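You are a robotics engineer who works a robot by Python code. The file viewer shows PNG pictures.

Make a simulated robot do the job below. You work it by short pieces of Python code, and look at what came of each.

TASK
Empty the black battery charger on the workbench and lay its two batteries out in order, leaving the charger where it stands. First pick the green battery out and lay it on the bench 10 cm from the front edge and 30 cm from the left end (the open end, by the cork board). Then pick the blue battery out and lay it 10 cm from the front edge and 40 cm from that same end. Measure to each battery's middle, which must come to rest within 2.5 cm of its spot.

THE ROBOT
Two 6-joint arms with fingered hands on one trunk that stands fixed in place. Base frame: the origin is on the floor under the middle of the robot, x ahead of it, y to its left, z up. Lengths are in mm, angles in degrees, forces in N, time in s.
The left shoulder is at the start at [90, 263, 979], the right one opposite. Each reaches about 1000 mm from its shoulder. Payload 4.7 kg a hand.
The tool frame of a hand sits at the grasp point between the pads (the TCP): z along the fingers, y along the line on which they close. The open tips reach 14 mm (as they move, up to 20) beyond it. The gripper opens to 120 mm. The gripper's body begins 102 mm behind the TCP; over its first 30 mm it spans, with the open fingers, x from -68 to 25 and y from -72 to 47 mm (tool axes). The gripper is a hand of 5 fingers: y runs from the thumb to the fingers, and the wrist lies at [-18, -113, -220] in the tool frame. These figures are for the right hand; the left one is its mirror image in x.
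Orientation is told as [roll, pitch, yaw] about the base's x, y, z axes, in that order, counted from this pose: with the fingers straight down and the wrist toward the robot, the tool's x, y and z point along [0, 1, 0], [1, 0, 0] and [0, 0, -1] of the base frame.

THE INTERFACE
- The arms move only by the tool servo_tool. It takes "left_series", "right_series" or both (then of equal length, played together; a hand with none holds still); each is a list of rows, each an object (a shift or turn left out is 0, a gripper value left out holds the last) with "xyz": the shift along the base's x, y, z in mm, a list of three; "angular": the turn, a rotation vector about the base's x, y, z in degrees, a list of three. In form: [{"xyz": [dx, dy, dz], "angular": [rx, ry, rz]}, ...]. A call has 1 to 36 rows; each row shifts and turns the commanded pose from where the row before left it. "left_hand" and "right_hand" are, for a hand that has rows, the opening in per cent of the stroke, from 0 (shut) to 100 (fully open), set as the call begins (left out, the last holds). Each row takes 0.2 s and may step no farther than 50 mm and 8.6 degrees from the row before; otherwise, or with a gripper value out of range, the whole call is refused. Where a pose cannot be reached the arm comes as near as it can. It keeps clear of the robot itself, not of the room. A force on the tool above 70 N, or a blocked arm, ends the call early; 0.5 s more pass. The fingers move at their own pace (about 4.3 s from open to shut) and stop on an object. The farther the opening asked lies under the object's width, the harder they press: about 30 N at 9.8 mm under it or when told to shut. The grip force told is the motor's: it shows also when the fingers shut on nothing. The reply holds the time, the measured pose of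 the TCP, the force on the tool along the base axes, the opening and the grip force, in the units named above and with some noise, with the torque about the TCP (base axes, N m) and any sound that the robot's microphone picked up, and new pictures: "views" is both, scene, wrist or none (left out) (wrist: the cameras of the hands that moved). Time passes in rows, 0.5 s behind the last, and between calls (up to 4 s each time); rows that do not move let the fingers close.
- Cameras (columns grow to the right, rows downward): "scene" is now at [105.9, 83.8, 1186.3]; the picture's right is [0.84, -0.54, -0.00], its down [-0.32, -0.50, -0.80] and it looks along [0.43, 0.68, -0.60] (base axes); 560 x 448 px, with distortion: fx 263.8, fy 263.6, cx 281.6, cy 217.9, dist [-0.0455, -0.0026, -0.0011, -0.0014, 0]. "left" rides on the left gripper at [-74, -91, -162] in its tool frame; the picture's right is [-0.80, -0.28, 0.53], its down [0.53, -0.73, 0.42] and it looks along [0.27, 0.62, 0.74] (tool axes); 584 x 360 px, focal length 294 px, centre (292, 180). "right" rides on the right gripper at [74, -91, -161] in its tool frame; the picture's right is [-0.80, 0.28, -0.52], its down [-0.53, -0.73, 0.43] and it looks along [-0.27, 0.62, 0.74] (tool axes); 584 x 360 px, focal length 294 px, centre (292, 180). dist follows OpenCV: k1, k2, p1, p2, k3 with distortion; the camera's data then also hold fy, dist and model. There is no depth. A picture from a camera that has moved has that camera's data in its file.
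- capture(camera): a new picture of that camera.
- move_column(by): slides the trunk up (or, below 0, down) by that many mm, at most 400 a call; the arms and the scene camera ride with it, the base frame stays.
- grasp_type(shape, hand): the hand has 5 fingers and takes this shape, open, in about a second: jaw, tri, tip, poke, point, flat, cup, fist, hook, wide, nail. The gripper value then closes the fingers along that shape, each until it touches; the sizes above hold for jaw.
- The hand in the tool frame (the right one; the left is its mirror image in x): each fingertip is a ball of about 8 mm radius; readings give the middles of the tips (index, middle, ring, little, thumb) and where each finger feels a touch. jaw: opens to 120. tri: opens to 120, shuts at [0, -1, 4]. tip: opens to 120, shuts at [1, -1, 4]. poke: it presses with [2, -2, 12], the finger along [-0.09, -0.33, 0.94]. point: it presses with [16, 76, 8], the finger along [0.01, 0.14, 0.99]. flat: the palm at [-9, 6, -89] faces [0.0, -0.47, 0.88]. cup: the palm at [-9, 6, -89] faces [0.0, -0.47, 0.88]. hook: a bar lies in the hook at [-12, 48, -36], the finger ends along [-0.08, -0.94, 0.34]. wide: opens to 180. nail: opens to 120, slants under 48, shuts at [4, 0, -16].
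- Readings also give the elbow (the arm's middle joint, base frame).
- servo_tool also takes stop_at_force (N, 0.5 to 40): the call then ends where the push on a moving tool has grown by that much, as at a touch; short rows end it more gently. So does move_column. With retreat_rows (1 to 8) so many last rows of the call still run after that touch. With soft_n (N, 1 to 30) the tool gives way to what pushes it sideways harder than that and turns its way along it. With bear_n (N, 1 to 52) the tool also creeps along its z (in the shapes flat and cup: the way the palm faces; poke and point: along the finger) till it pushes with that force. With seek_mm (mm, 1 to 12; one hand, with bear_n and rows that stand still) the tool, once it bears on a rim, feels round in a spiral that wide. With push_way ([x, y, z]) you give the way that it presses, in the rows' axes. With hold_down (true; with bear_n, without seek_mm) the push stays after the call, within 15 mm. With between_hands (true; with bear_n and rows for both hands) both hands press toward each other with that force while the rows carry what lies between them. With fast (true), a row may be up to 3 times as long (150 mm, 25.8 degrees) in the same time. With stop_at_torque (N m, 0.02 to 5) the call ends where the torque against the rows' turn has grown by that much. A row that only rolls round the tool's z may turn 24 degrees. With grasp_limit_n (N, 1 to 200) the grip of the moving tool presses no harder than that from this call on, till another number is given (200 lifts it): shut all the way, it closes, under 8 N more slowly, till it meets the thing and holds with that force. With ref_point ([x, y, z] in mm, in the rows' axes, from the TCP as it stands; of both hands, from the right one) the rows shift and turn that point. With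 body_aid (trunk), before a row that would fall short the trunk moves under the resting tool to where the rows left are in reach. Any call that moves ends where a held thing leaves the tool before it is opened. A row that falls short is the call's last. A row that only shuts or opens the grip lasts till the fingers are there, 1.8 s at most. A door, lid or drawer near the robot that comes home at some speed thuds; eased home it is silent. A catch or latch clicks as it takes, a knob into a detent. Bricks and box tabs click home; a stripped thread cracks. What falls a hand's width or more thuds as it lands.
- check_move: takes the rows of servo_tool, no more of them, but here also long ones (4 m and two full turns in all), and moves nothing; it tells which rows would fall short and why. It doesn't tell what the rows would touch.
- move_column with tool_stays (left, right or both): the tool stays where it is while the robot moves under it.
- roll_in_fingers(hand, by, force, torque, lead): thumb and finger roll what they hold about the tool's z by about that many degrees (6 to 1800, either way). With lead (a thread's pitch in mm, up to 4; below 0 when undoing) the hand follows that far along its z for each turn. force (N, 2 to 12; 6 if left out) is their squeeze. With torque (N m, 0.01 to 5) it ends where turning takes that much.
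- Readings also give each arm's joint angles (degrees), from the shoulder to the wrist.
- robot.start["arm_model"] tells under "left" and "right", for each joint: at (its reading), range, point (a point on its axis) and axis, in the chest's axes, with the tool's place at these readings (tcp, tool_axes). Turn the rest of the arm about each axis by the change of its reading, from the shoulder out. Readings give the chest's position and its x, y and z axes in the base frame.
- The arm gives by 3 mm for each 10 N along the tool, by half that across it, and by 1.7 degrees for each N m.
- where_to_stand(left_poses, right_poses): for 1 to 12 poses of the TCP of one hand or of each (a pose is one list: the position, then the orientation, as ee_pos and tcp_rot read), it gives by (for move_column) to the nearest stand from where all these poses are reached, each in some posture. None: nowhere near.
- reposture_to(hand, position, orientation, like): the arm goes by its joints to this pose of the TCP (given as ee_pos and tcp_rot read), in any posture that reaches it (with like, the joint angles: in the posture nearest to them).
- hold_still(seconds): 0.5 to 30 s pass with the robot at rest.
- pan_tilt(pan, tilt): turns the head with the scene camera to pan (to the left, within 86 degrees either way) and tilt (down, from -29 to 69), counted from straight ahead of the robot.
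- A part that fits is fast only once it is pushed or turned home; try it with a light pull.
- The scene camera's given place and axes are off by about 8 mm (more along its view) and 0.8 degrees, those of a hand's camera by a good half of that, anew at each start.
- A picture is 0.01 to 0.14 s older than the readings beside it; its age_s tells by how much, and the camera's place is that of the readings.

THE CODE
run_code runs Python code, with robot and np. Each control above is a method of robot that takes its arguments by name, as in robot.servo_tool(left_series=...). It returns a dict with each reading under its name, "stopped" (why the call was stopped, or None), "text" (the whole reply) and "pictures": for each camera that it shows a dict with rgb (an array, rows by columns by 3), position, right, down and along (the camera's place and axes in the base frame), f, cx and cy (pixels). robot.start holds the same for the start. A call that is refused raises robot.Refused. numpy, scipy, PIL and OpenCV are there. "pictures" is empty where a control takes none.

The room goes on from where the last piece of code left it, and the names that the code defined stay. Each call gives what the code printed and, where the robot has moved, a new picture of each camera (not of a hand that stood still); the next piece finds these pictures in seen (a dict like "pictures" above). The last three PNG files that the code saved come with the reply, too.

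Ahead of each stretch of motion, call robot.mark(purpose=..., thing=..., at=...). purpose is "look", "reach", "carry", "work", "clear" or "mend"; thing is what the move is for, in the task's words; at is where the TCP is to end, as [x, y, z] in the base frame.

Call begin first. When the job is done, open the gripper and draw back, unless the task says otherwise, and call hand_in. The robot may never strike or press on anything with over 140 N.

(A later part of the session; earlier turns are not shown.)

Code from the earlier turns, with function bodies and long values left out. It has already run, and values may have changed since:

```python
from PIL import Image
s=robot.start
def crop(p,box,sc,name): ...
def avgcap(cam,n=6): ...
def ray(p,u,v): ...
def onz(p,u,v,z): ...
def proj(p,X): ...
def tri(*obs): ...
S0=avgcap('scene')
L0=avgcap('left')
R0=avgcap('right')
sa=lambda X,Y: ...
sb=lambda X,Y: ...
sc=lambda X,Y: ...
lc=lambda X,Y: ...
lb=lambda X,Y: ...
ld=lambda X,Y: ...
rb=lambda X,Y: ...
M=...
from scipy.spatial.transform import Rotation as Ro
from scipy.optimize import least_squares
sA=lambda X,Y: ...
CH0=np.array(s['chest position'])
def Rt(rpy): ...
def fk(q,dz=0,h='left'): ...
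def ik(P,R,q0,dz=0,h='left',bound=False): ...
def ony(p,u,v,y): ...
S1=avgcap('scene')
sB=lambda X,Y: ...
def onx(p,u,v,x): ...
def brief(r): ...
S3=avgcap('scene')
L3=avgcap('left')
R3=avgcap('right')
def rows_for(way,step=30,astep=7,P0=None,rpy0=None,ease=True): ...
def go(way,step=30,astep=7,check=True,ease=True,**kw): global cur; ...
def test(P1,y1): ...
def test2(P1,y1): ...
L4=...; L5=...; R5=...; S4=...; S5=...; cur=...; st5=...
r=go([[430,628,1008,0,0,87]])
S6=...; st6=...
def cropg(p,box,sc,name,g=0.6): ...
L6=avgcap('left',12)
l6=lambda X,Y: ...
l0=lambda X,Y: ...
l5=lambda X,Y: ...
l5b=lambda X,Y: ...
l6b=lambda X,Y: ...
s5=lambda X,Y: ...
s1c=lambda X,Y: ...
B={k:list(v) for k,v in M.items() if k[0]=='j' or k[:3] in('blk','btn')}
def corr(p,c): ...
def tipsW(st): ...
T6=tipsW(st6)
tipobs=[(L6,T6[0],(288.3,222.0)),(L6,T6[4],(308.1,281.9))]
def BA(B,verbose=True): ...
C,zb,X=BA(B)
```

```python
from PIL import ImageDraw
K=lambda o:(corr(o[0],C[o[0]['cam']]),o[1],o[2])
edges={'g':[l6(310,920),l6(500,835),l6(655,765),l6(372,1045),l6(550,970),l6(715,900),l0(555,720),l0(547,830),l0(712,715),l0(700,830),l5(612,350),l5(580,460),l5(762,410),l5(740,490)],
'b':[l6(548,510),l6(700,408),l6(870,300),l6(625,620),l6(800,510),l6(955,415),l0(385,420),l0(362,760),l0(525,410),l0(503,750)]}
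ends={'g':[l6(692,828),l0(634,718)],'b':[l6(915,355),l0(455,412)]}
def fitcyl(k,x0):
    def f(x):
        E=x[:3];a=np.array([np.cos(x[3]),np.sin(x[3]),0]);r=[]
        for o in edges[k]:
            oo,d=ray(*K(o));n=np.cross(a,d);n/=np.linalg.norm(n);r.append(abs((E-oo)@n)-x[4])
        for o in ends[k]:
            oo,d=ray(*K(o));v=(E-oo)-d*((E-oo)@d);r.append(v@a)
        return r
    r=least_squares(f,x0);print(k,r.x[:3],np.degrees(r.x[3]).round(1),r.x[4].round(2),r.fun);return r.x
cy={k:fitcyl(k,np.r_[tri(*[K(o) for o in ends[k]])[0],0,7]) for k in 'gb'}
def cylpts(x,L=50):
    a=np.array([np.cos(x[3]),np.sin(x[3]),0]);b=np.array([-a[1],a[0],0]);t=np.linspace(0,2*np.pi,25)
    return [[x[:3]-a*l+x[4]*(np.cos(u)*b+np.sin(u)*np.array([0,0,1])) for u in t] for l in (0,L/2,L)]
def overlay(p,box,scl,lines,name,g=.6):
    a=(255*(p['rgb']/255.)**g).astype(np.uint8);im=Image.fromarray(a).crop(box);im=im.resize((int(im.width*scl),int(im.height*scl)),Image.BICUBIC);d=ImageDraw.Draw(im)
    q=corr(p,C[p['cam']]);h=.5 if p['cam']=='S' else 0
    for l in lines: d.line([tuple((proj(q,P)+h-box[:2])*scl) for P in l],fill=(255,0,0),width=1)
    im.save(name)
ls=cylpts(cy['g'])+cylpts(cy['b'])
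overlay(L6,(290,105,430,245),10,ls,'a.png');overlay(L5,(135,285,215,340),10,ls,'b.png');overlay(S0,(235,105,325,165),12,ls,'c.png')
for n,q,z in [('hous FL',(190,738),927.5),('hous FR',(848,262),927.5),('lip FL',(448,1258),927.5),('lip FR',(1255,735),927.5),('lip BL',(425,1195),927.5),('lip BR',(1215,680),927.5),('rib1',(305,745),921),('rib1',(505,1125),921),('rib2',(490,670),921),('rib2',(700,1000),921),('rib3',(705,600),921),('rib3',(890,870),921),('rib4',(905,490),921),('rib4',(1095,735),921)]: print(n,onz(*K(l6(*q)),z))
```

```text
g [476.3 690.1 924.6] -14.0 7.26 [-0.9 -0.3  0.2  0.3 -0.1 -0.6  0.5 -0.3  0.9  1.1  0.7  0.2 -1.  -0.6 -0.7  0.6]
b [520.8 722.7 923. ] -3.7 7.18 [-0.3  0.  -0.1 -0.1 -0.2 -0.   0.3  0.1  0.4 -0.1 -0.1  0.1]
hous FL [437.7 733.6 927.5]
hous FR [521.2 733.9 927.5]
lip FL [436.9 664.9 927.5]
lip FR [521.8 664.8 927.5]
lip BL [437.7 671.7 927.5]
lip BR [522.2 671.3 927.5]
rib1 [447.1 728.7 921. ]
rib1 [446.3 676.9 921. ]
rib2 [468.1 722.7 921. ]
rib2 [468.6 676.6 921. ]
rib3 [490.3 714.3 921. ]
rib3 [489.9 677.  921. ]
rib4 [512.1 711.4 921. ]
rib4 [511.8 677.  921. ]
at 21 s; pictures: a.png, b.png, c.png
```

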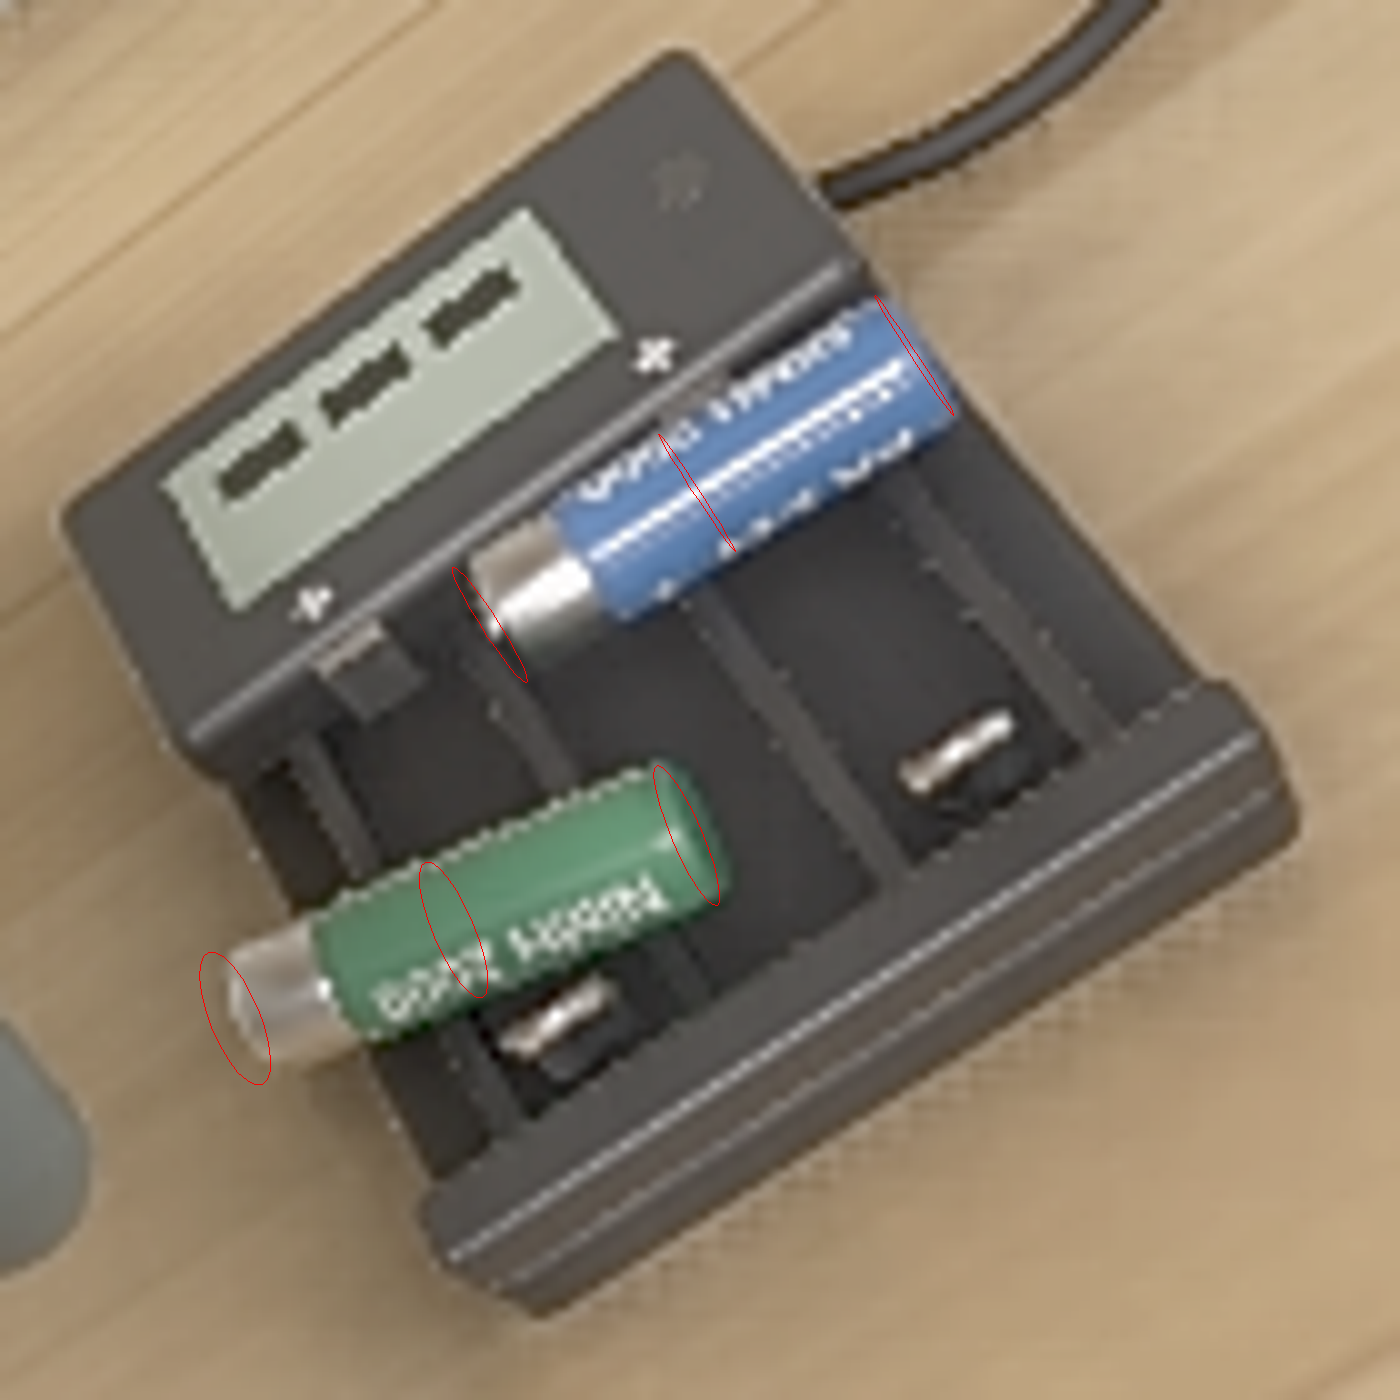

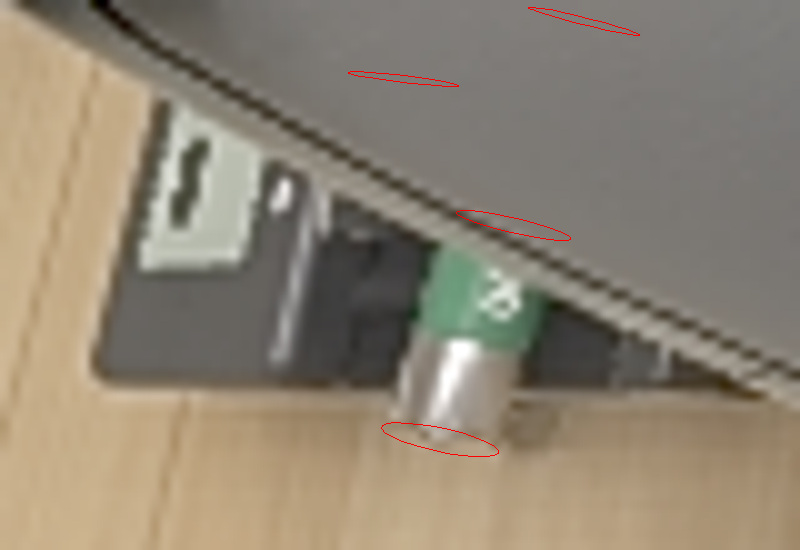

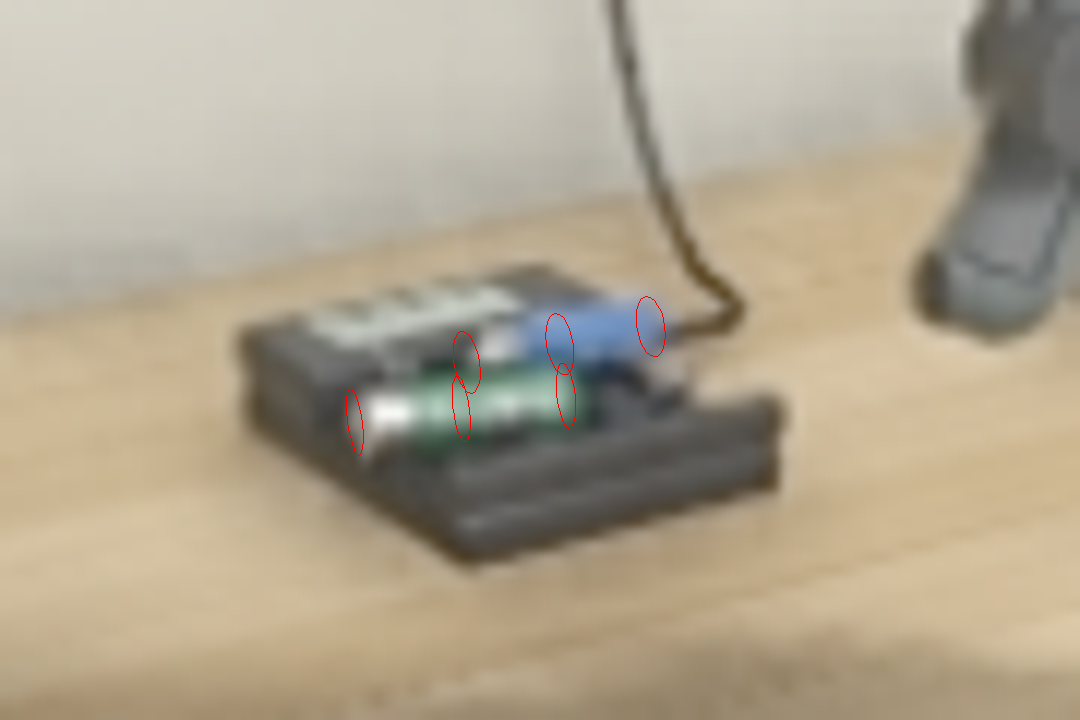

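```python
print('shelf front-left bottom',tri(K(sB(443,397)),K(s5(443,341))),'back-left',tri(K(sB(415,407)),K(s5(399,293))),'peg',tri(K(sB(421,532)),K(s5(433,391)),K(sA(415,125))))
print('bracket',ony(*K(sB(525,476)),910),onz(*K(sB(558,408)),1290))
print('corner',onz(*K(sb(650,826)),zb),'left',onz(*K(sb(115,232)),zb),onz(*K(sb(372,505)),zb),onz(*K(l6b(553,830)),zb),onz(*K(l6b(565,895)),zb),'front',onz(*K(sb(1135,570)),zb),onz(*K(lb(1460,785)),zb),onz(*K(lb(1000,270)),zb),onz(*K(l5b(1458,365)),zb),onz(*K(l5b(1265,0)),zb),'back',onz(*K(l6b(612,360)),zb),onz(*K(l6b(1050,5)),zb))
qc=np.array(cur['left_joint angles']);DZ=cur['chest position'][2]-CH0[2];off=np.array(cur['left_ee_pos'])-fk(qc,DZ)[0];print(off)
for roll in (0,12):
    q=qc.copy();last=np.r_[cur['left_ee_pos'],cur['left_tcp_rot']]
    for w in ([453,690,975,roll,0,-14],[453,696,931,roll,0,-14],[497,718,970,roll,0,-4],[497,724,930,roll,0,-4],[520,550,970,roll/2,0,0],[570,380,912,0,0,0],[670,380,912,0,0,0],[670,380,1000,0,0,0]):
        w=np.array(w,float);E=0
        for a in np.linspace(0,1,6):
            v=last+a*(w-last);q,e=ik(v[:3]-off,Rt(v[3:]),q,DZ);E=max(E,e)
        last=w;pts=fk(q,DZ)[2];print(w,q,round(E,1),pts[3]+off,pts[5]+off)
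```

```text
shelf front-left bottom (array([ 259.7,  736.6, 1280.3]), [np.float64(0.2), np.float64(0.2)]) back-left (array([ 261. ,  875.9, 1278.7]), [np.float64(0.3), np.float64(0.3)]) peg (array([ 259. ,  879.3, 1138.6]), [np.float64(1.2), np.float64(0.2), np.float64(1.2)])
bracket [ 393.1  910.  1197.5] [ 485.5 1022.1 1290. ]
corner [258.8 272.4 897.6] left [259.6 613.1 897.6] [262.  413.1 897.6] [260.1 652.4 897.6] [260.8 625.4 897.6] front [425.4 272.7 897.6] [352.5 272.9 897.6] [615.7 273.2 897.6] [571.1 273.3 897.6] [778.9 272.6 897.6] back [364.8 889.  897.6] [671.6 890.6 897.6]
[ 4.   2.4 -3.7]
[453. 690. 975.   0.   0. -14.] [-12.6  66.9   0.   85.7  87.4 -43.  -32. ] 0.0 [  40.3  662.2 1283.7] [ 347.2  734.8 1195.2]
[453. 696. 931.   0.   0. -14.] [ -9.9  61.4   0.   79.4  86.5 -44.  -38.6] 0.0 [  48.8  644.5 1246.1] [ 347.2  740.8 1151.2]
[497. 718. 970.   0.   0.  -4.] [ -5.   63.4   0.   79.   77.8 -45.2 -21.8] 0.0 [  78.1  651.7 1258.3] [ 385.   743.7 1190.2]
[497. 724. 930.   0.   0.  -4.] [ -2.9  59.1   0.   72.8  77.9 -44.5 -28.4] 0.0 [  88.5  636.  1230.4] [ 385.   749.7 1150.2]
[520. 550. 970.   0.   0.   0.] [ -3.8  50.7   0.  104.5  43.9 -59.1  11.7] 0.0 [  80.7  600.1 1179.2] [ 406.5  567.8 1190.2]
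[570. 380. 912.   0.   0.   0.] [  4.2  21.6   0.  105.6  18.2 -71.7   7.2] 0.0 [ 138.8  425.5 1057.5] [ 456.5  397.8 1132.2]
[670. 380. 912.   0.   0.   0.] [ 16.7  20.7   0.   88.7  18.3 -67.8   4.8] 0.0 [ 233.7  411.9 1078.6] [ 556.5  397.8 1132.2]
[ 670.  380. 1000.    0.    0.    0.] [ 19.8  24.8   0.   98.8  21.2 -80.3   9.4] 0.0 [ 254.8  437.8 1099.1] [ 556.5  397.8 1220.2]
[453. 690. 975.  12.   0. -14.] [-15.9  66.2   0.   94.9  64.5 -38.2 -17.5] 0.0 [  21.8  659.4 1281.7] [ 336.   689.9 1194.1]
[453. 696. 931.  12.   0. -14.] [-13.6  60.4   0.   88.9  64.8 -38.  -25.2] 0.0 [  26.5  640.1 1241.6] [ 336.   696.  1150.1]
[497. 718. 970.  12.   0.  -4.] [ -7.4  62.    0.   88.   55.7 -43.8  -8.7] 0.0 [  63.8  646.9 1249.3] [ 381.8  697.6 1189.1]
[497. 724. 930.  12.   0.  -4.] [ -5.8  57.5   0.   82.3  55.6 -41.8 -14.9] 0.0 [  70.7  630.1 1220.4] [ 381.8  703.6 1149.1]
[520. 550. 970.   6.   0.   0.] [ -3.4  48.2   0.  107.3  35.5 -63.1  12.2] 0.0 [  82.8  588.2 1165.3] [ 406.5  544.7 1190.9]
[570. 380. 912.   0.   0.   0.] [  4.2  21.6   0.  105.6  18.2 -71.7   7.2] 0.0 [ 138.8  425.5 1057.5] [ 456.5  397.8 1132.2]
[670. 380. 912.   0.   0.   0.] [ 16.7  20.7   0.   88.7  18.3 -67.8   4.8] 0.0 [ 233.7  411.9 1078.6] [ 556.5  397.8 1132.2]
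[ 670.  380. 1000.    0.    0.    0.] [ 19.8  24.8   0.   98.8  21.2 -80.3   9.4] 0.0 [ 254.8  437.8 1099.1] [ 556.5  397.8 1220.2]
at 21 s; pictures: none, as the robot has not moved
```

```python
def clearance(way,**kw):
    rows=rows_for(way,**kw);P=np.array(cur['left_ee_pos'],float);R=Rt(cur['left_tcp_rot']);q=np.array(cur['left_joint angles']);m=1e9;E=0;Q=[]
    for r_ in rows:
        P=P+r_['xyz'];R=Ro.from_rotvec(r_['angular'],degrees=True).as_matrix()@R
        q,e=ik(P-off,R,q,DZ);E=max(E,e);pts=fk(q,DZ)[2];Q.append(q)
        for a in np.linspace(0,1,8):
            w=pts[3]+a*(pts[5]-pts[3])+off
            m=min(m,np.linalg.norm(np.maximum(0,np.array([260,736,1279])-w)))
    Q=np.array(Q);print('shelf distance of forearm axis',round(m),'ik err',round(E,1),'q min',Q.min(0),'max',Q.max(0));return m
way=[[453,694,968,10,0,-14]]
if clearance(way,astep=8)>85:
    robot.mark(purpose='reach',thing='green battery',at=[453,694,968])
    r=go(way,astep=8,left_hand=54)
    if r:
        L7=avgcap('left',10);L7['cam']='L';st7=r
        overlay(L7,(190,170,400,360),7,ls,'a.png')
```

```text
shelf distance of forearm axis 82 ik err 0.0 q min [ -16.2   49.7    0.    92.1   13.3 -108.5  -22. ] max [ -2.7  65.6   0.  114.8  69.3 -38.5  91.8]
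at 21 s; pictures: none, as the robot has not moved
```

```python
way=[[452,692,964,13,0,-14]]
if clearance(way,astep=8)>85:
    robot.mark(purpose='reach',thing='green battery',at=[452,692,964])
    r=go(way,astep=8,left_hand=54)
    if r:
        L7=avgcap('left',10);L7['cam']='L';st7=r
        overlay(L7,(190,170,400,360),7,ls,'a.png')
```

```text
shelf distance of forearm axis 93 ik err 0.0 q min [ -16.2   49.6    0.    94.2   13.3 -108.6  -18.2] max [ -2.6  64.6   0.  114.7  62.5 -37.9  91.7]
time_s: 24.8
left_ee_pos: [451.8, 692.3, 965.0]
left_tcp_rot: [12.7, -0.3, -14.1]
left_ft_force: [-0.4, -1.0, -0.1]
left_wrist_torque: [0.01, -0.02, 0.0]
left_opening: 63.3
left_gripper_force: 0.0
left_shape: tip
left_fingertips: [[-0.1, 39.8, 4.5], [10.2, -4.2, -55.8], [30.0, -8.3, -66.4], [44.2, -9.3, -74.1], [0.4, -42.7, 3.3]]
left_joint angles: [-15.8, 64.7, 0.0, 94.1, 62.8, -37.4, -18.4]
left_elbow: [16.0, 653.6, 1273.2]
left joints allow a turn about the tool's z of: [120.0, -130.0]
trunk travel left (down, up): [-932.0, 8.0]
chest position: [3.2, 4.3, 1454.0]
head pan, tilt: [52.0, 48.0]
at 25 s; pictures: scene, left, a.png
```

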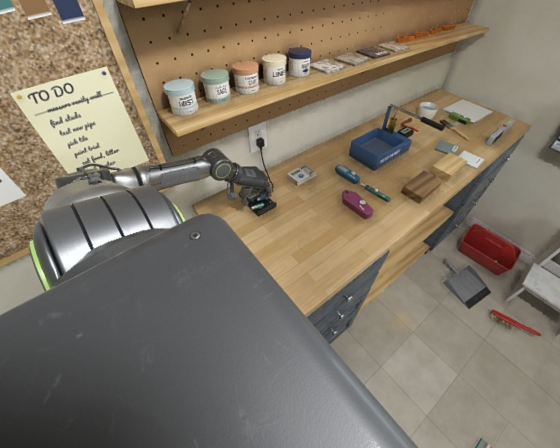

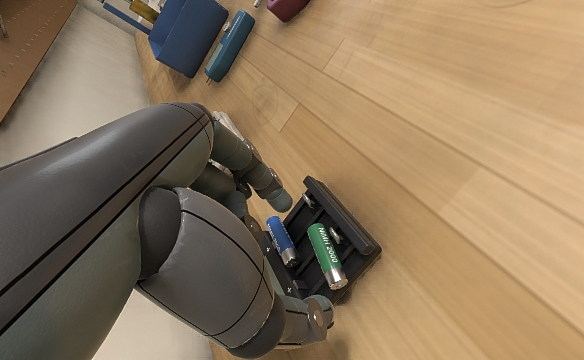

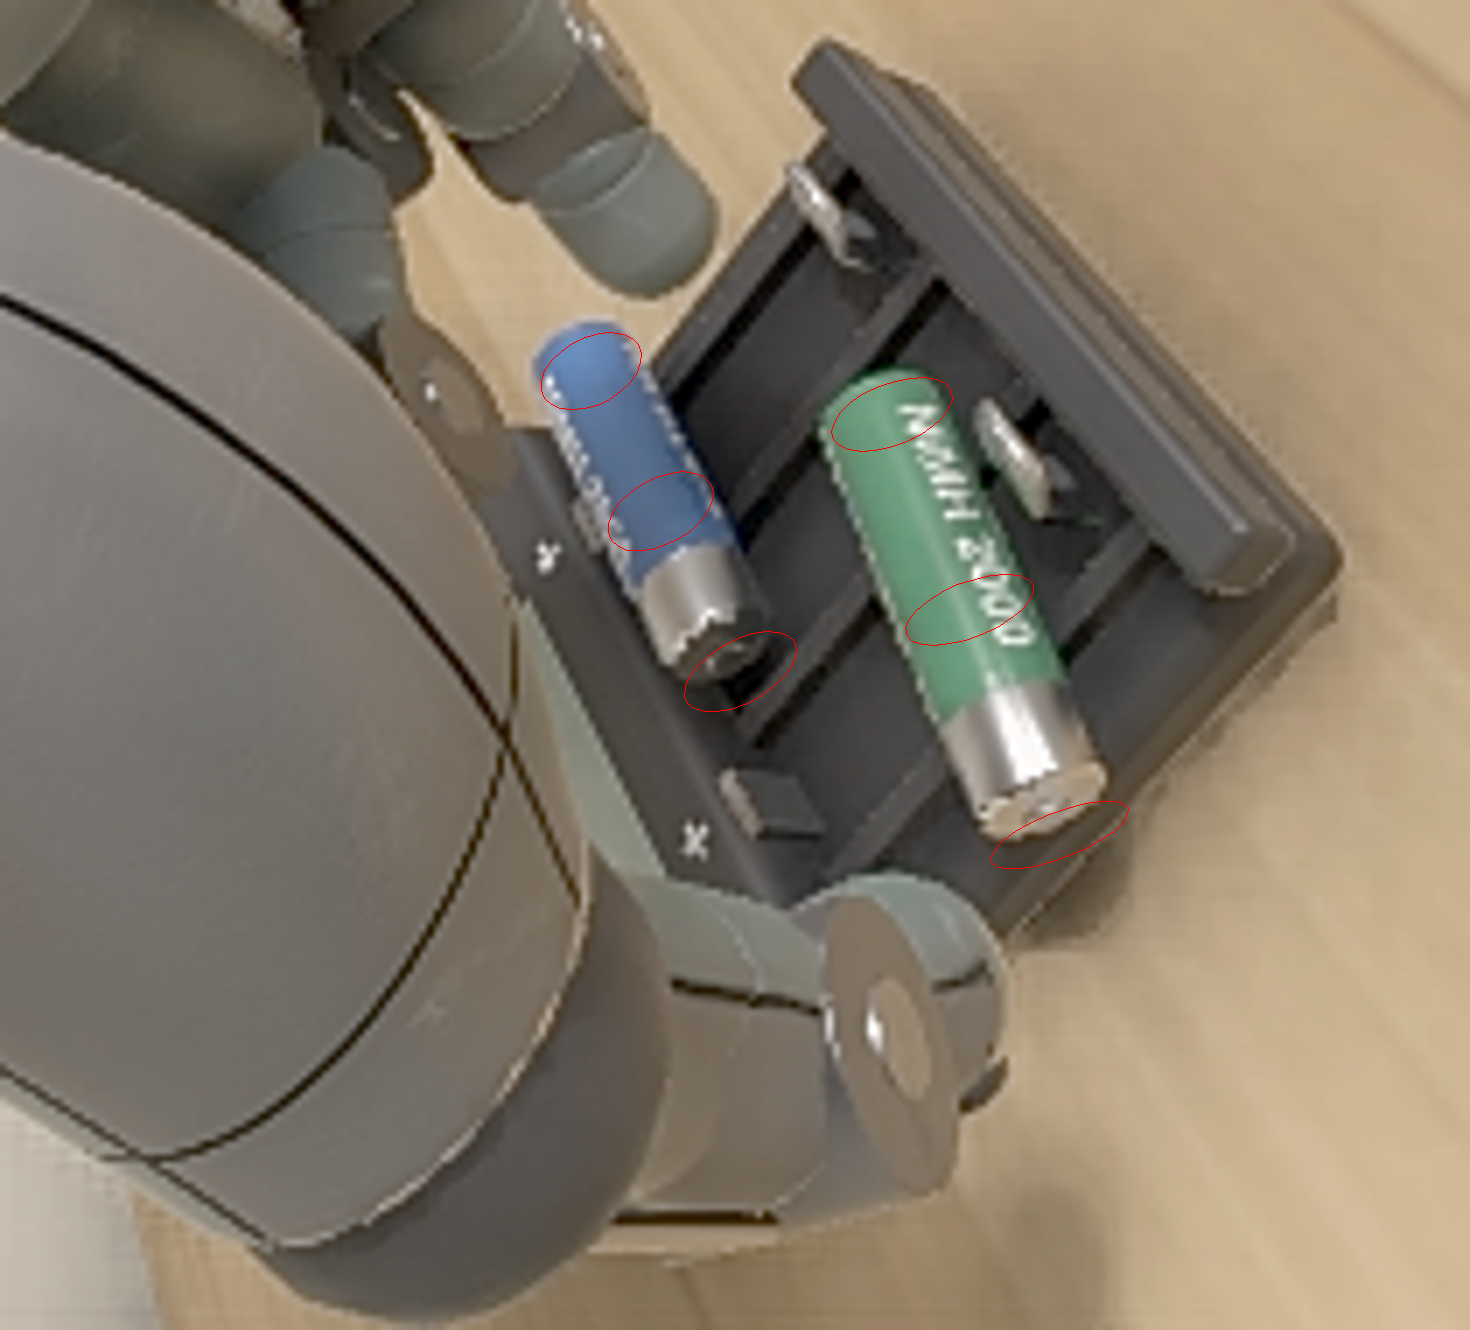

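```python
l7=lambda X,Y:(L7,190+X/7,170+Y/7)
B['plusR'].append(l7(545,556));B['plusL'].append(l7(695,840))
B['lipFL']=[l6(448,1258),l7(1248,533)];B['lipFR']=[l6(1255,735),l7(832,50)]
B['cont']=[l6(958,750),l7(822,208),l0(665,435)];B['cont2']=[l6(558,1018),l7(1015,452)]
B['j8']=B['j8'][:2]
T7=tipsW(st7);print(proj(corr(L7,C['L']),T7[0]),l7(642,222)[1:],proj(corr(L7,C['L']),T7[4]),l7(887,993)[1:])
tipobs=tipobs[:2]+[(L7,T7[0],l7(642,222)[1:]),(L7,T7[4],l7(887,993)[1:])]
C,zb,X=BA(B);print([proj(corr(p,C['L']),Xi)-uv for p,Xi,uv in tipobs])
edges={'g':[l6(310,920),l6(500,835),l6(655,765),l6(372,1045),l6(550,970),l6(715,900),l7(820,435),l7(938,725),l7(945,395),l7(1066,680)],
'b':[l6(548,510),l6(700,408),l6(870,300),l6(625,620),l6(800,510),l6(955,415),l7(534,380),l7(632,598),l7(630,335),l7(738,545)]}
ends={'g':[l6(692,828),l7(881,404)],'b':[l6(915,355),l7(582,359)]}
cy={k:fitcyl(k,cy[k]) for k in 'gb'}
print('plus ends',tri(K(l6(262,1005)),K(l7(1043,801))),tri(K(l6(505,615)),K(l7(720,648))))
```

```text
[282.5 200.6] (281.7142857142857, 201.71428571428572) [318.3 312.1] (316.7142857142857, 311.8571428571429)
{'L': array([-0.28, -1.04,  2.99,  0.36, -0.23,  0.33]), 'S': array([-2.33,  3.49,  1.28, -0.34, -0.78,  0.19]), 'R': array([ 2.11, -2.6 ,  0.21,  0.37,  0.3 ,  0.4 ])} zb 898.2619426179517 sd [0.63 0.58 0.9  0.12 0.16 0.12] 1.5860355692614787
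j1 [629.8 412.3 898.2] [0.8, 0.4, 0.4]
j2 [629.  371.8 898.3] [0.5, 0.1, 0.3]
j3 [629.5 329.5 898.3] [0.5, 0.2, 0.1]
j4 [630.  287.6 898.2] [0.5, 0.6, 0.3]
j5 [425.9 454.5 898.3] [0.4, 0.2, 0.2]
j6 [425.9 414.4 898.2] [0.6, 0.2, 0.2]
j7 [425.7 369.1 898.3] [0.5, 1.0, 0.5]
j8 [425.7 330.1 898.3] [0.3, 0.2]
blk_b [989.9 326.1 898.3] [0.3, 0.5, 0.2, 0.2, 0.8]
blk_t [986.6 325.4 934.9] [0.2, 0.2, 0.1]
blk_b2 [986.9 413.9 898.3] [0.3, 0.8, 0.3, 0.4, 0.8]
blk_t2 [983.7 412.  934.4] [0.1, 0.0, 0.1]
btn [776.3 455.  937.2] [0.2, 0.6, 0.7, 0.5, 0.1]
btn2 [894.  475.3 920.6] [0.0, 0.6, 0.0, 0.4]
dBR [499.9 766.7 927.8] [0.2, 0.2]
dFR [499.8 743.9 927.1] [0.3, 0.3]
plusR [501.2 738.4 928.5] [0.2, 0.6, 0.6]
led [513.9 754.3 929.5] [0.4, 0.4]
dBL [448.2 768.1 927.1] [0.6, 0.5]
dFL [448.5 744.1 927.8] [0.6, 0.5]
plusL [456.8 738.2 928.8] [0.2, 0.3, 0.0]
dash [459.4 761.5 926.5] [0.7, 0.6]
cont [501.5 679.7 927.9] [0.2, 0.1, 0.4]
FLb [436.  667.8 900.5] [0.1, 0.5, 0.2]
FRb [523.  668.5 899.9] [0.1, 0.2, 0.2]
lipFL [435.8 667.8 921.5] [0.3, 0.2]
lipFR [522.8 667.8 921.5] [0.1, 0.1]
cont2 [457.6 679.1 928.5] [0.0, 0.0]
[array([ 0.3, -0.1]), array([-0.7,  0.2]), array([ 0.4, -0.9]), array([0.9, 0.3])]
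g [477.5 689.7 925.9] -12.7 7.07 [-0.3 -0.2 -0.1  0.1  0.1  0.   0.5  0.2  0.2 -0.4 -0.   0. ]
b [521.1 721.  925.3] -4.0 7.03 [-0.4  0.  -0.   0.1 -0.   0.1  0.   0.3 -0.  -0.1  0.  -0. ]
plus ends (array([431.3, 701.5, 924.8]), [np.float64(0.2), np.float64(0.2)]) (array([473.4, 724.6, 925.3]), [np.float64(0.3), np.float64(0.3)])
at 25 s; pictures: none, as the robot has not moved
```

```python
G=np.array([454.2,695.5,925.4]);Rg=Rt([13,0,-13.5]);Pg=G-Rg@np.array([0,0.8,5.7]);print(Pg)
robot.mark(purpose='reach',thing='green battery',at=Pg.round(1).tolist())
r=go([[*Pg,13,0,-13.5]],step=6,left_hand=49,stop_at_force=3)
L8=avgcap('left',8);L8['cam']='L';st8=r
cropg(L8,(190,150,400,360),6,'a.png')
```

```text
[453.1 694.4 931. ]
time_s: 27.1
left_ee_pos: [453.8, 695.6, 934.6]
left_tcp_rot: [13.1, -0.1, -13.4]
left_ft_force: [-0.2, 0.4, 1.2]
left_wrist_torque: [0.02, 0.02, -0.01]
left_opening: 58.3
left_gripper_force: 0.0
left_shape: tip
left_fingertips: [[-0.2, 37.2, 5.2], [10.2, -4.2, -55.8], [30.0, -8.3, -66.4], [42.3, -9.2, -74.2], [0.2, -39.4, 3.1]]
left_touch: [[-4.4, 44.3, 9.6], -, -, -, -]
left_joint angles: [-14.0, 60.3, 0.0, 90.6, 60.8, -37.8, -21.6]
left_elbow: [22.1, 631.9, 1246.2]
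left joints allow a turn about the tool's z of: [130.0, -140.0]
trunk travel left (down, up): [-931.0, 9.0]
chest position: [3.4, 4.5, 1453.9]
head pan, tilt: [52.0, 48.0]
stopped in row 8 (left hand): the force on the tool changed by as much as was asked; the commanded pose now lies on the row's line, as far along as the tool got
at 27 s; pictures: scene, left, a.png
```

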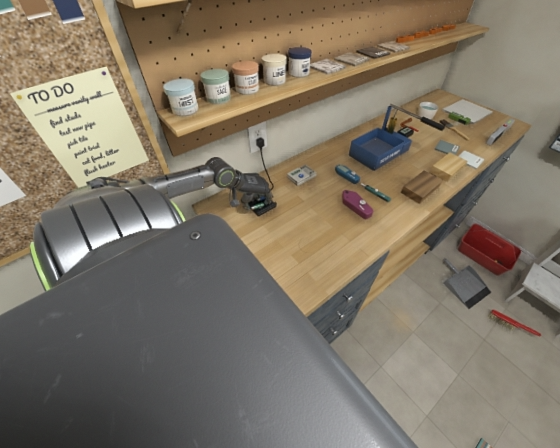

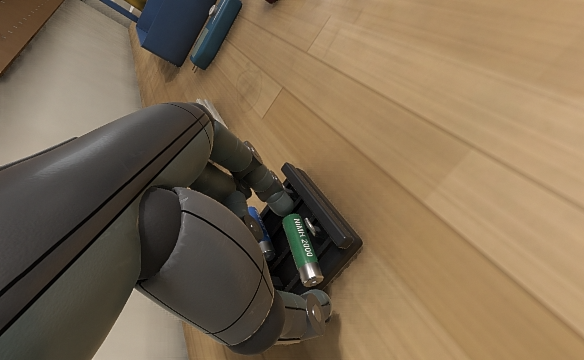

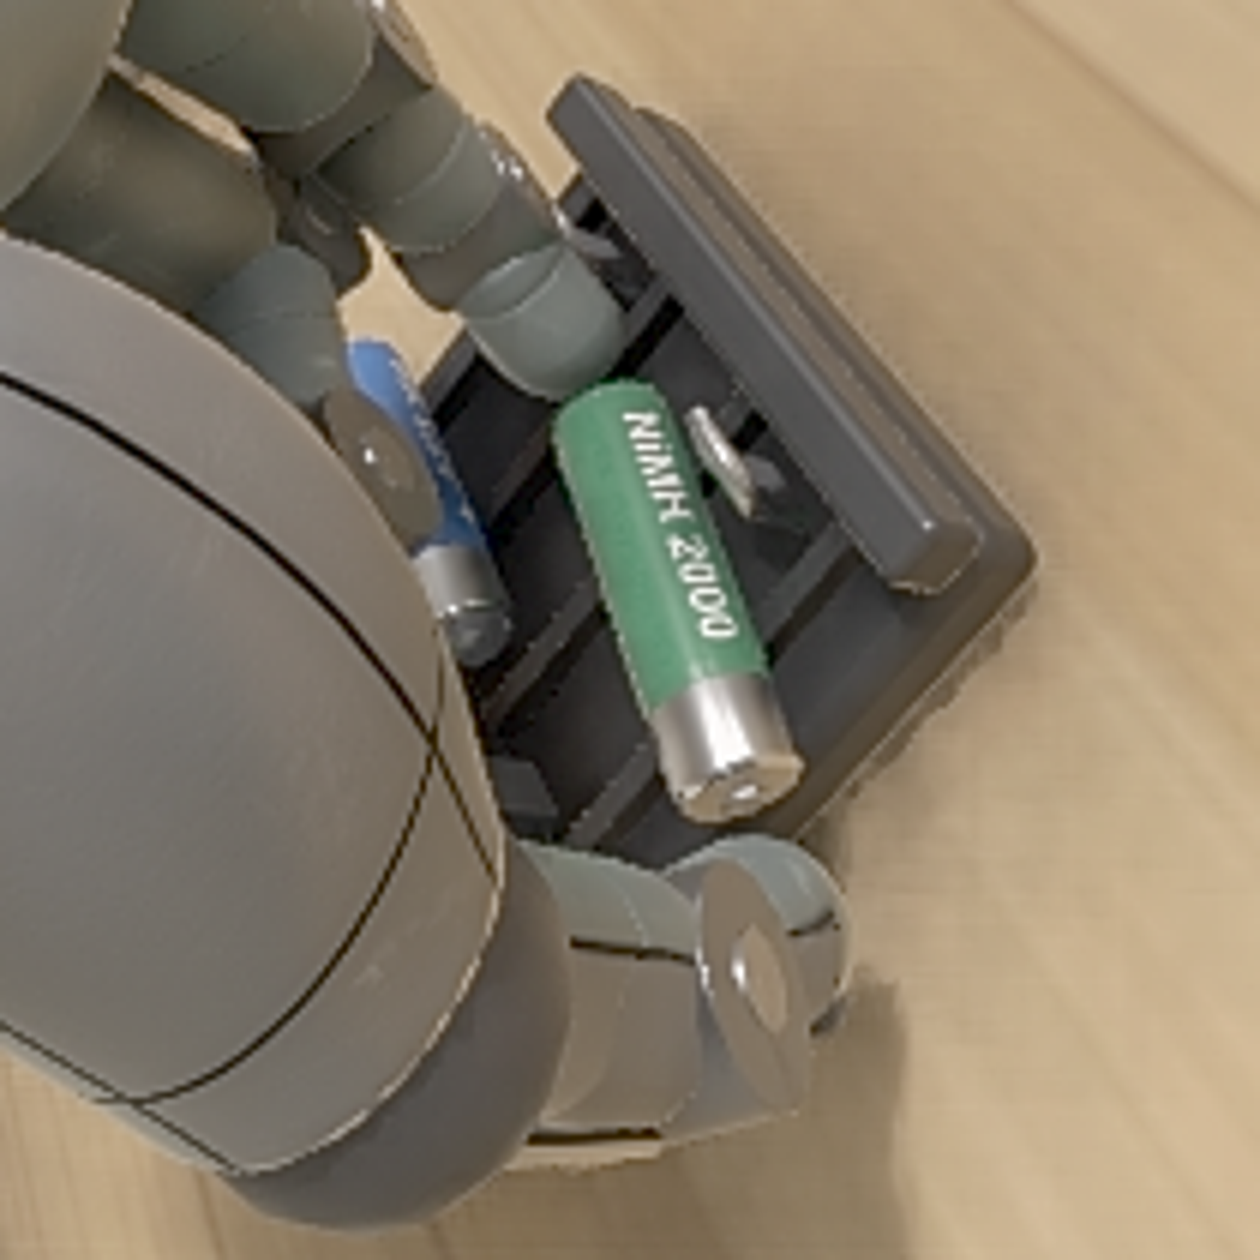

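```python
l8=lambda X,Y:(L8,190+X/6,150+Y/6)
def totool(st,P): return Rt(st['left_tcp_rot']).T@(np.array(P)-st['left_ee_pos'])
e1=tri(K(l6(692,828)),K(l8(608,415)));e2=tri(K(l6(262,1005)),K(l8(741,789)))
print(e1,e2,totool(st8,e1[0]),totool(st8,e2[0]),tri(K(l6(558,1018)),K(l8(722,460))))
robot.mark(purpose='reach',thing='green battery',at=[452.8,695.6,931.2])
cur=robot.servo_tool(left_series=[{'xyz':[-0.7,0.1,-0.3]},{'xyz':[-0.3,0,-1.1]},{'xyz':[0,0,-1.1]},{'xyz':[0,0,-0.9]}],left_hand=45.5,stop_at_force=3);brief(cur)
L9=avgcap('left',8);L9['cam']='L';st9=cur
cropg(L9,(190,150,400,360),6,'a.png')
```

```text
(array([477.5, 690.2, 925.8]), [np.float64(0.3), np.float64(0.3)]) (array([431.3, 701.8, 924.8]), [np.float64(0.0), np.float64(0.0)]) [-1.8 24.3  8.7] [ -1.4 -23.3   9.7] (array([457.6, 679.7, 928.3]), [np.float64(0.5), np.float64(0.5)])
time_s: 28.5
left_ee_pos: [452.7, 695.0, 930.5]
left_tcp_rot: [13.1, -0.1, -13.5]
left_ft_force: [-0.9, -0.3, -0.3]
left_wrist_torque: [-0.01, -0.02, -0.01]
left_opening: 55.1
left_gripper_force: 0.1
left_shape: tip
left_fingertips: [[0.0, 34.5, 4.2], [10.2, -4.2, -55.8], [30.0, -8.3, -66.4], [42.3, -9.2, -74.2], [-0.1, -37.3, 2.7]]
left_touch: [[-5.2, 40.1, 11.7], -, -, -, -]
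left_joint angles: [-14.0, 60.0, 0.0, 90.2, 61.0, -37.6, -22.3]
left_elbow: [23.2, 635.7, 1241.4]
left joints allow a turn about the tool's z of: [130.0, -150.0]
trunk travel left (down, up): [-931.0, 9.0]
chest position: [3.0, 4.0, 1454.0]
head pan, tilt: [52.0, 48.0]
at 29 s; pictures: scene, left, a.png
```

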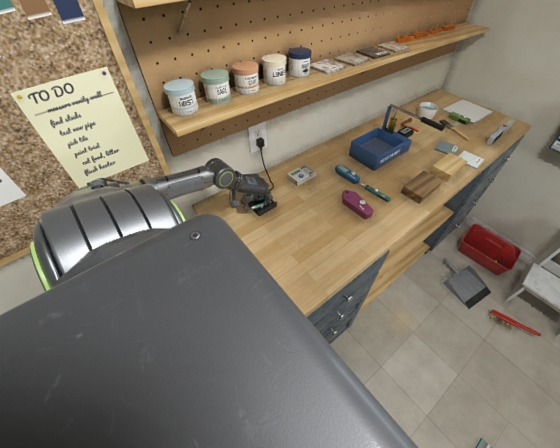

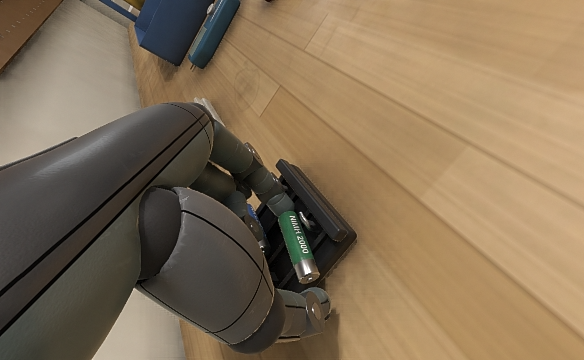

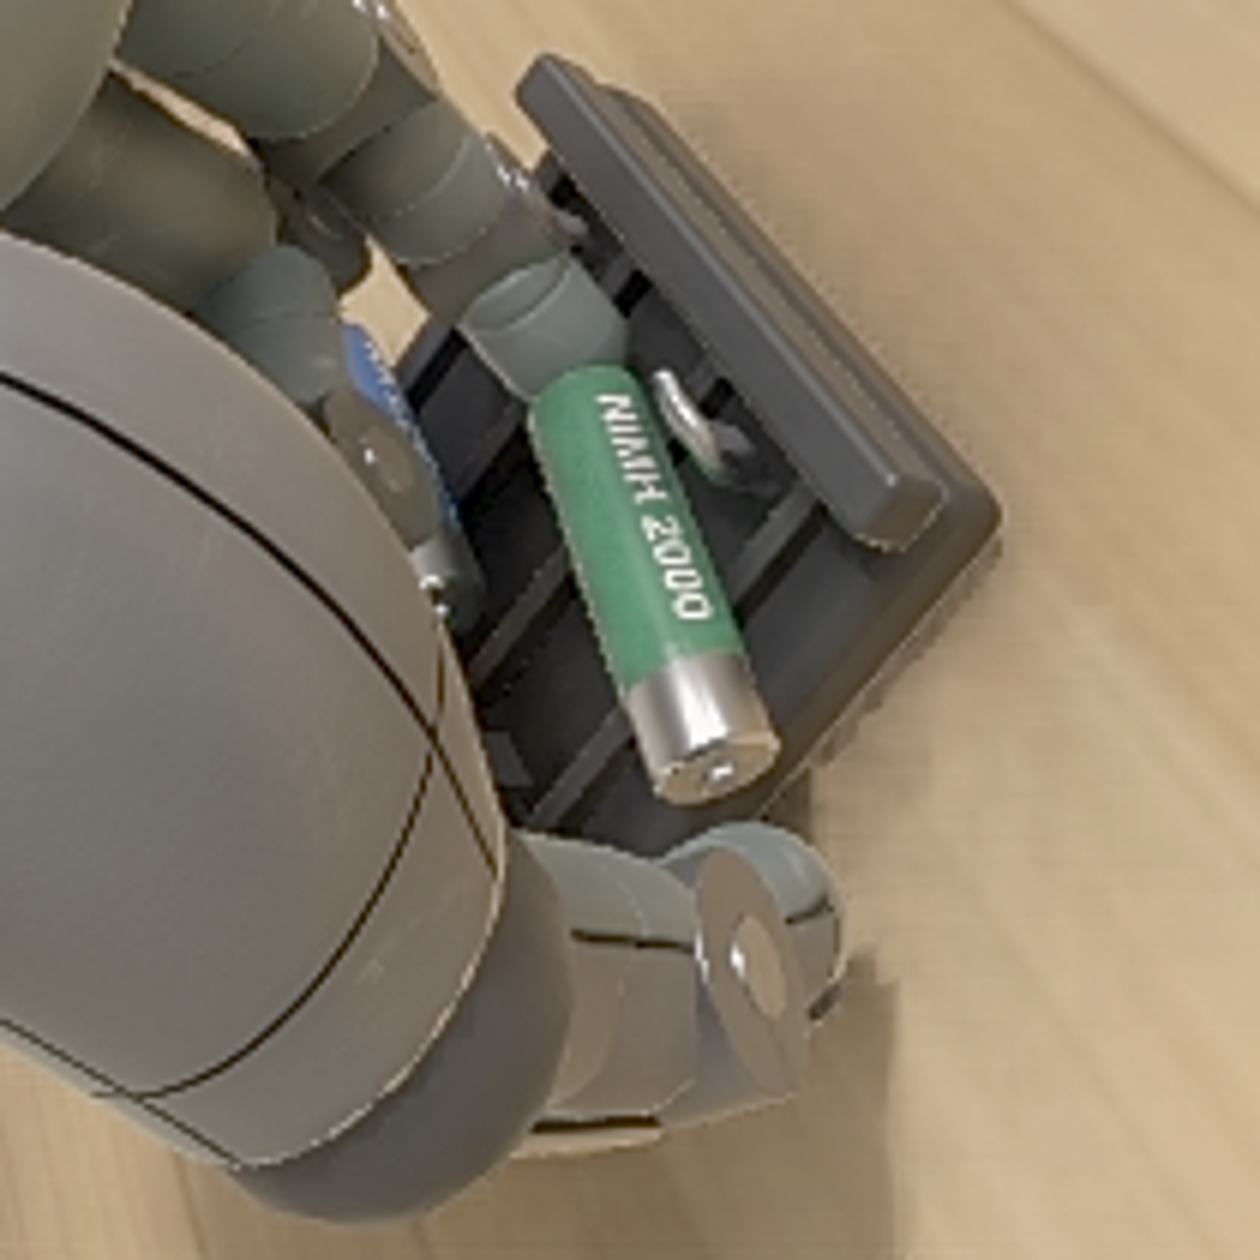

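```python
cur=robot.servo_tool(left_series=[{'xyz':[0,0,0]}]*3,left_hand=0,grasp_limit_n=6);brief(cur)
L10=avgcap('left',6);L10['cam']='L';st10=cur
cropg(L10,(190,150,400,360),6,'a.png')
```

```text
time_s: 30.2
left_ee_pos: [452.8, 695.1, 930.1]
left_tcp_rot: [13.1, 0.0, -13.5]
left_ft_force: [0.1, -0.2, -1.3]
left_mean force: [0.02, -0.01, 0.18]
left_wrist_torque: [0.02, -0.02, 0.01]
left_opening: 45.4
left_gripper_force: 5.7
left_shape: tip
left_fingertips: [[0.8, 31.2, 5.4], [10.7, -4.2, -67.9], [29.1, -7.8, -74.4], [43.3, -9.1, -81.2], [-0.1, -33.2, 3.5]]
left_touch: [[-0.3, 24.6, 5.5], -, -, -, [-0.4, -26.6, 3.8]]
left_joint angles: [-13.9, 59.9, 0.0, 90.2, 60.9, -37.7, -22.2]
left_elbow: [23.2, 635.7, 1241.4]
left joints allow a turn about the tool's z of: [130.0, -150.0]
trunk travel left (down, up): [-931.0, 9.0]
chest position: [3.2, 4.1, 1454.0]
head pan, tilt: [52.0, 48.0]
at 30 s; pictures: scene, left, a.png
```

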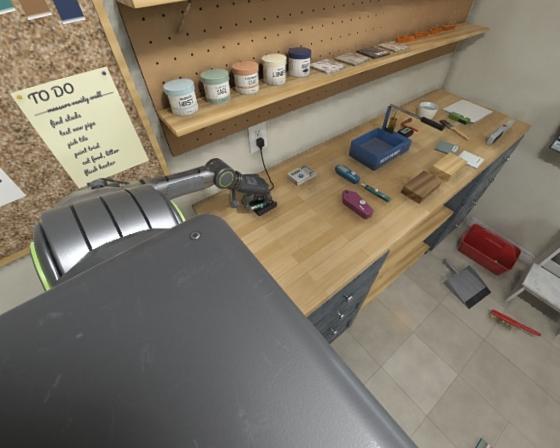

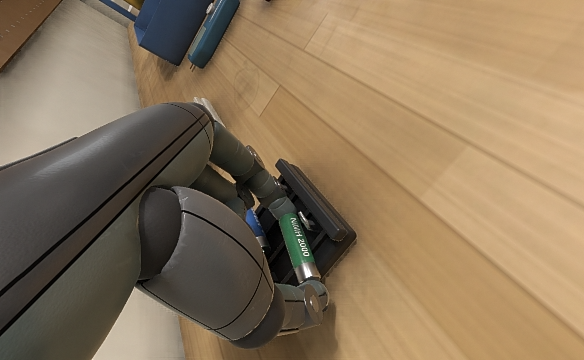

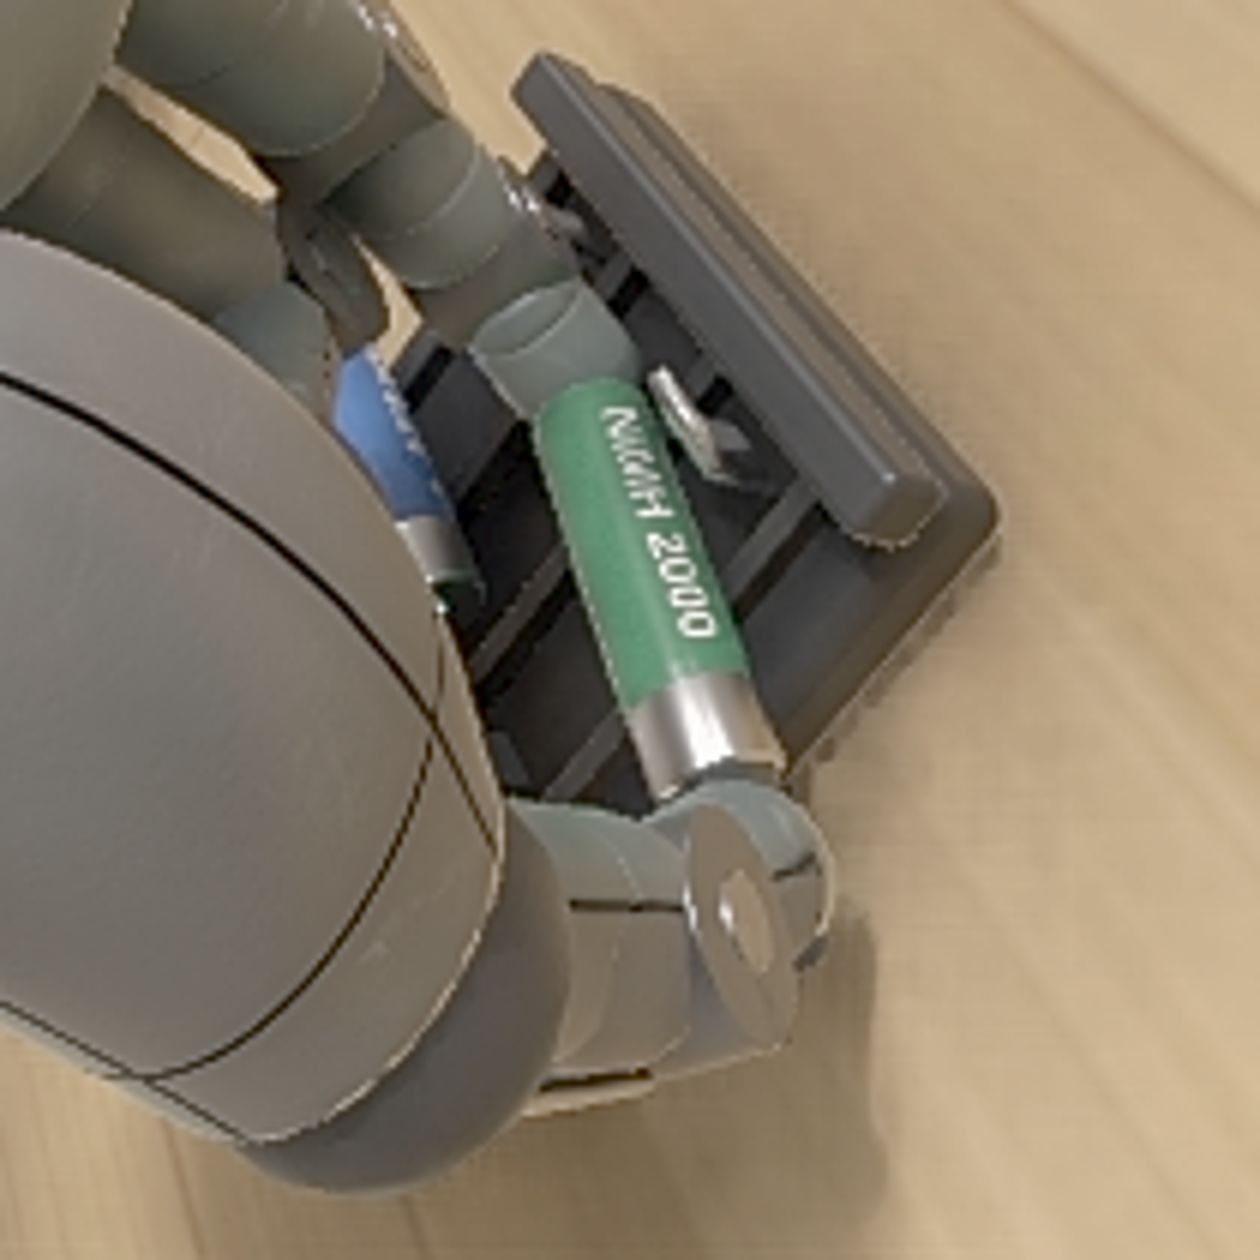

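```python
robot.mark(purpose='carry',thing='green battery',at=[561,373,912])
lift=[{'xyz':[0,0,z]} for z in (3,6,8,8)]
P0=np.array(cur['left_ee_pos'])+[0,0,25]
rows=lift+rows_for([[468,650,966,11,0,-11],[545,420,950,2,0,-2],[561,373,922,0,0,0]],step=30,P0=P0)
t=robot.check_move(left_series=rows)['text'];print(t,len(rows))
if 'would fall short' not in t:
    cur=robot.servo_tool(left_series=rows);brief(cur)
    L11=avgcap('left',6);L11['cam']='L';st11=cur
    crop(L11,(0,0,584,360),2.5,'a.png')
```

```text
every row is in reach
left fingertips at the last pose, as now bent (base frame): [[592.0, 372.0, 918.0], [557.0, 382.0, 991.0], [553.0, 401.0, 999.0], [552.0, 415.0, 1005.0], [528.0, 372.0, 919.0]] 20
time_s: 32.8
left_ee_pos: [493.5, 574.0, 965.2]
left_tcp_rot: [8.3, 0.2, -8.1]
left_ft_force: [-0.1, 0.1, -0.4]
left_wrist_torque: [0.02, 0.0, 0.0]
left_opening: 28.4
left_gripper_force: 0.0
left_shape: tip
left_fingertips: [[-0.3, 22.0, 5.5], [10.2, -5.2, -56.4], [29.7, -7.7, -66.0], [43.3, -10.2, -74.3], [-0.3, -24.1, 3.3]]
left_joint angles: [-8.3, 53.0, 0.0, 106.5, 42.4, -55.5, 2.7]
left_elbow: [50.8, 610.0, 1195.4]
left joints allow a turn about the tool's z of: [110.0, -100.0]
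trunk travel left (down, up): [-931.0, 9.0]
chest position: [5.6, 2.5, 1454.5]
head pan, tilt: [52.0, 48.0]
stopped in row 11 (left hand): the held thing left the tool; the commanded pose is now the measured one
at 34 s; pictures: scene, left, a.png
```

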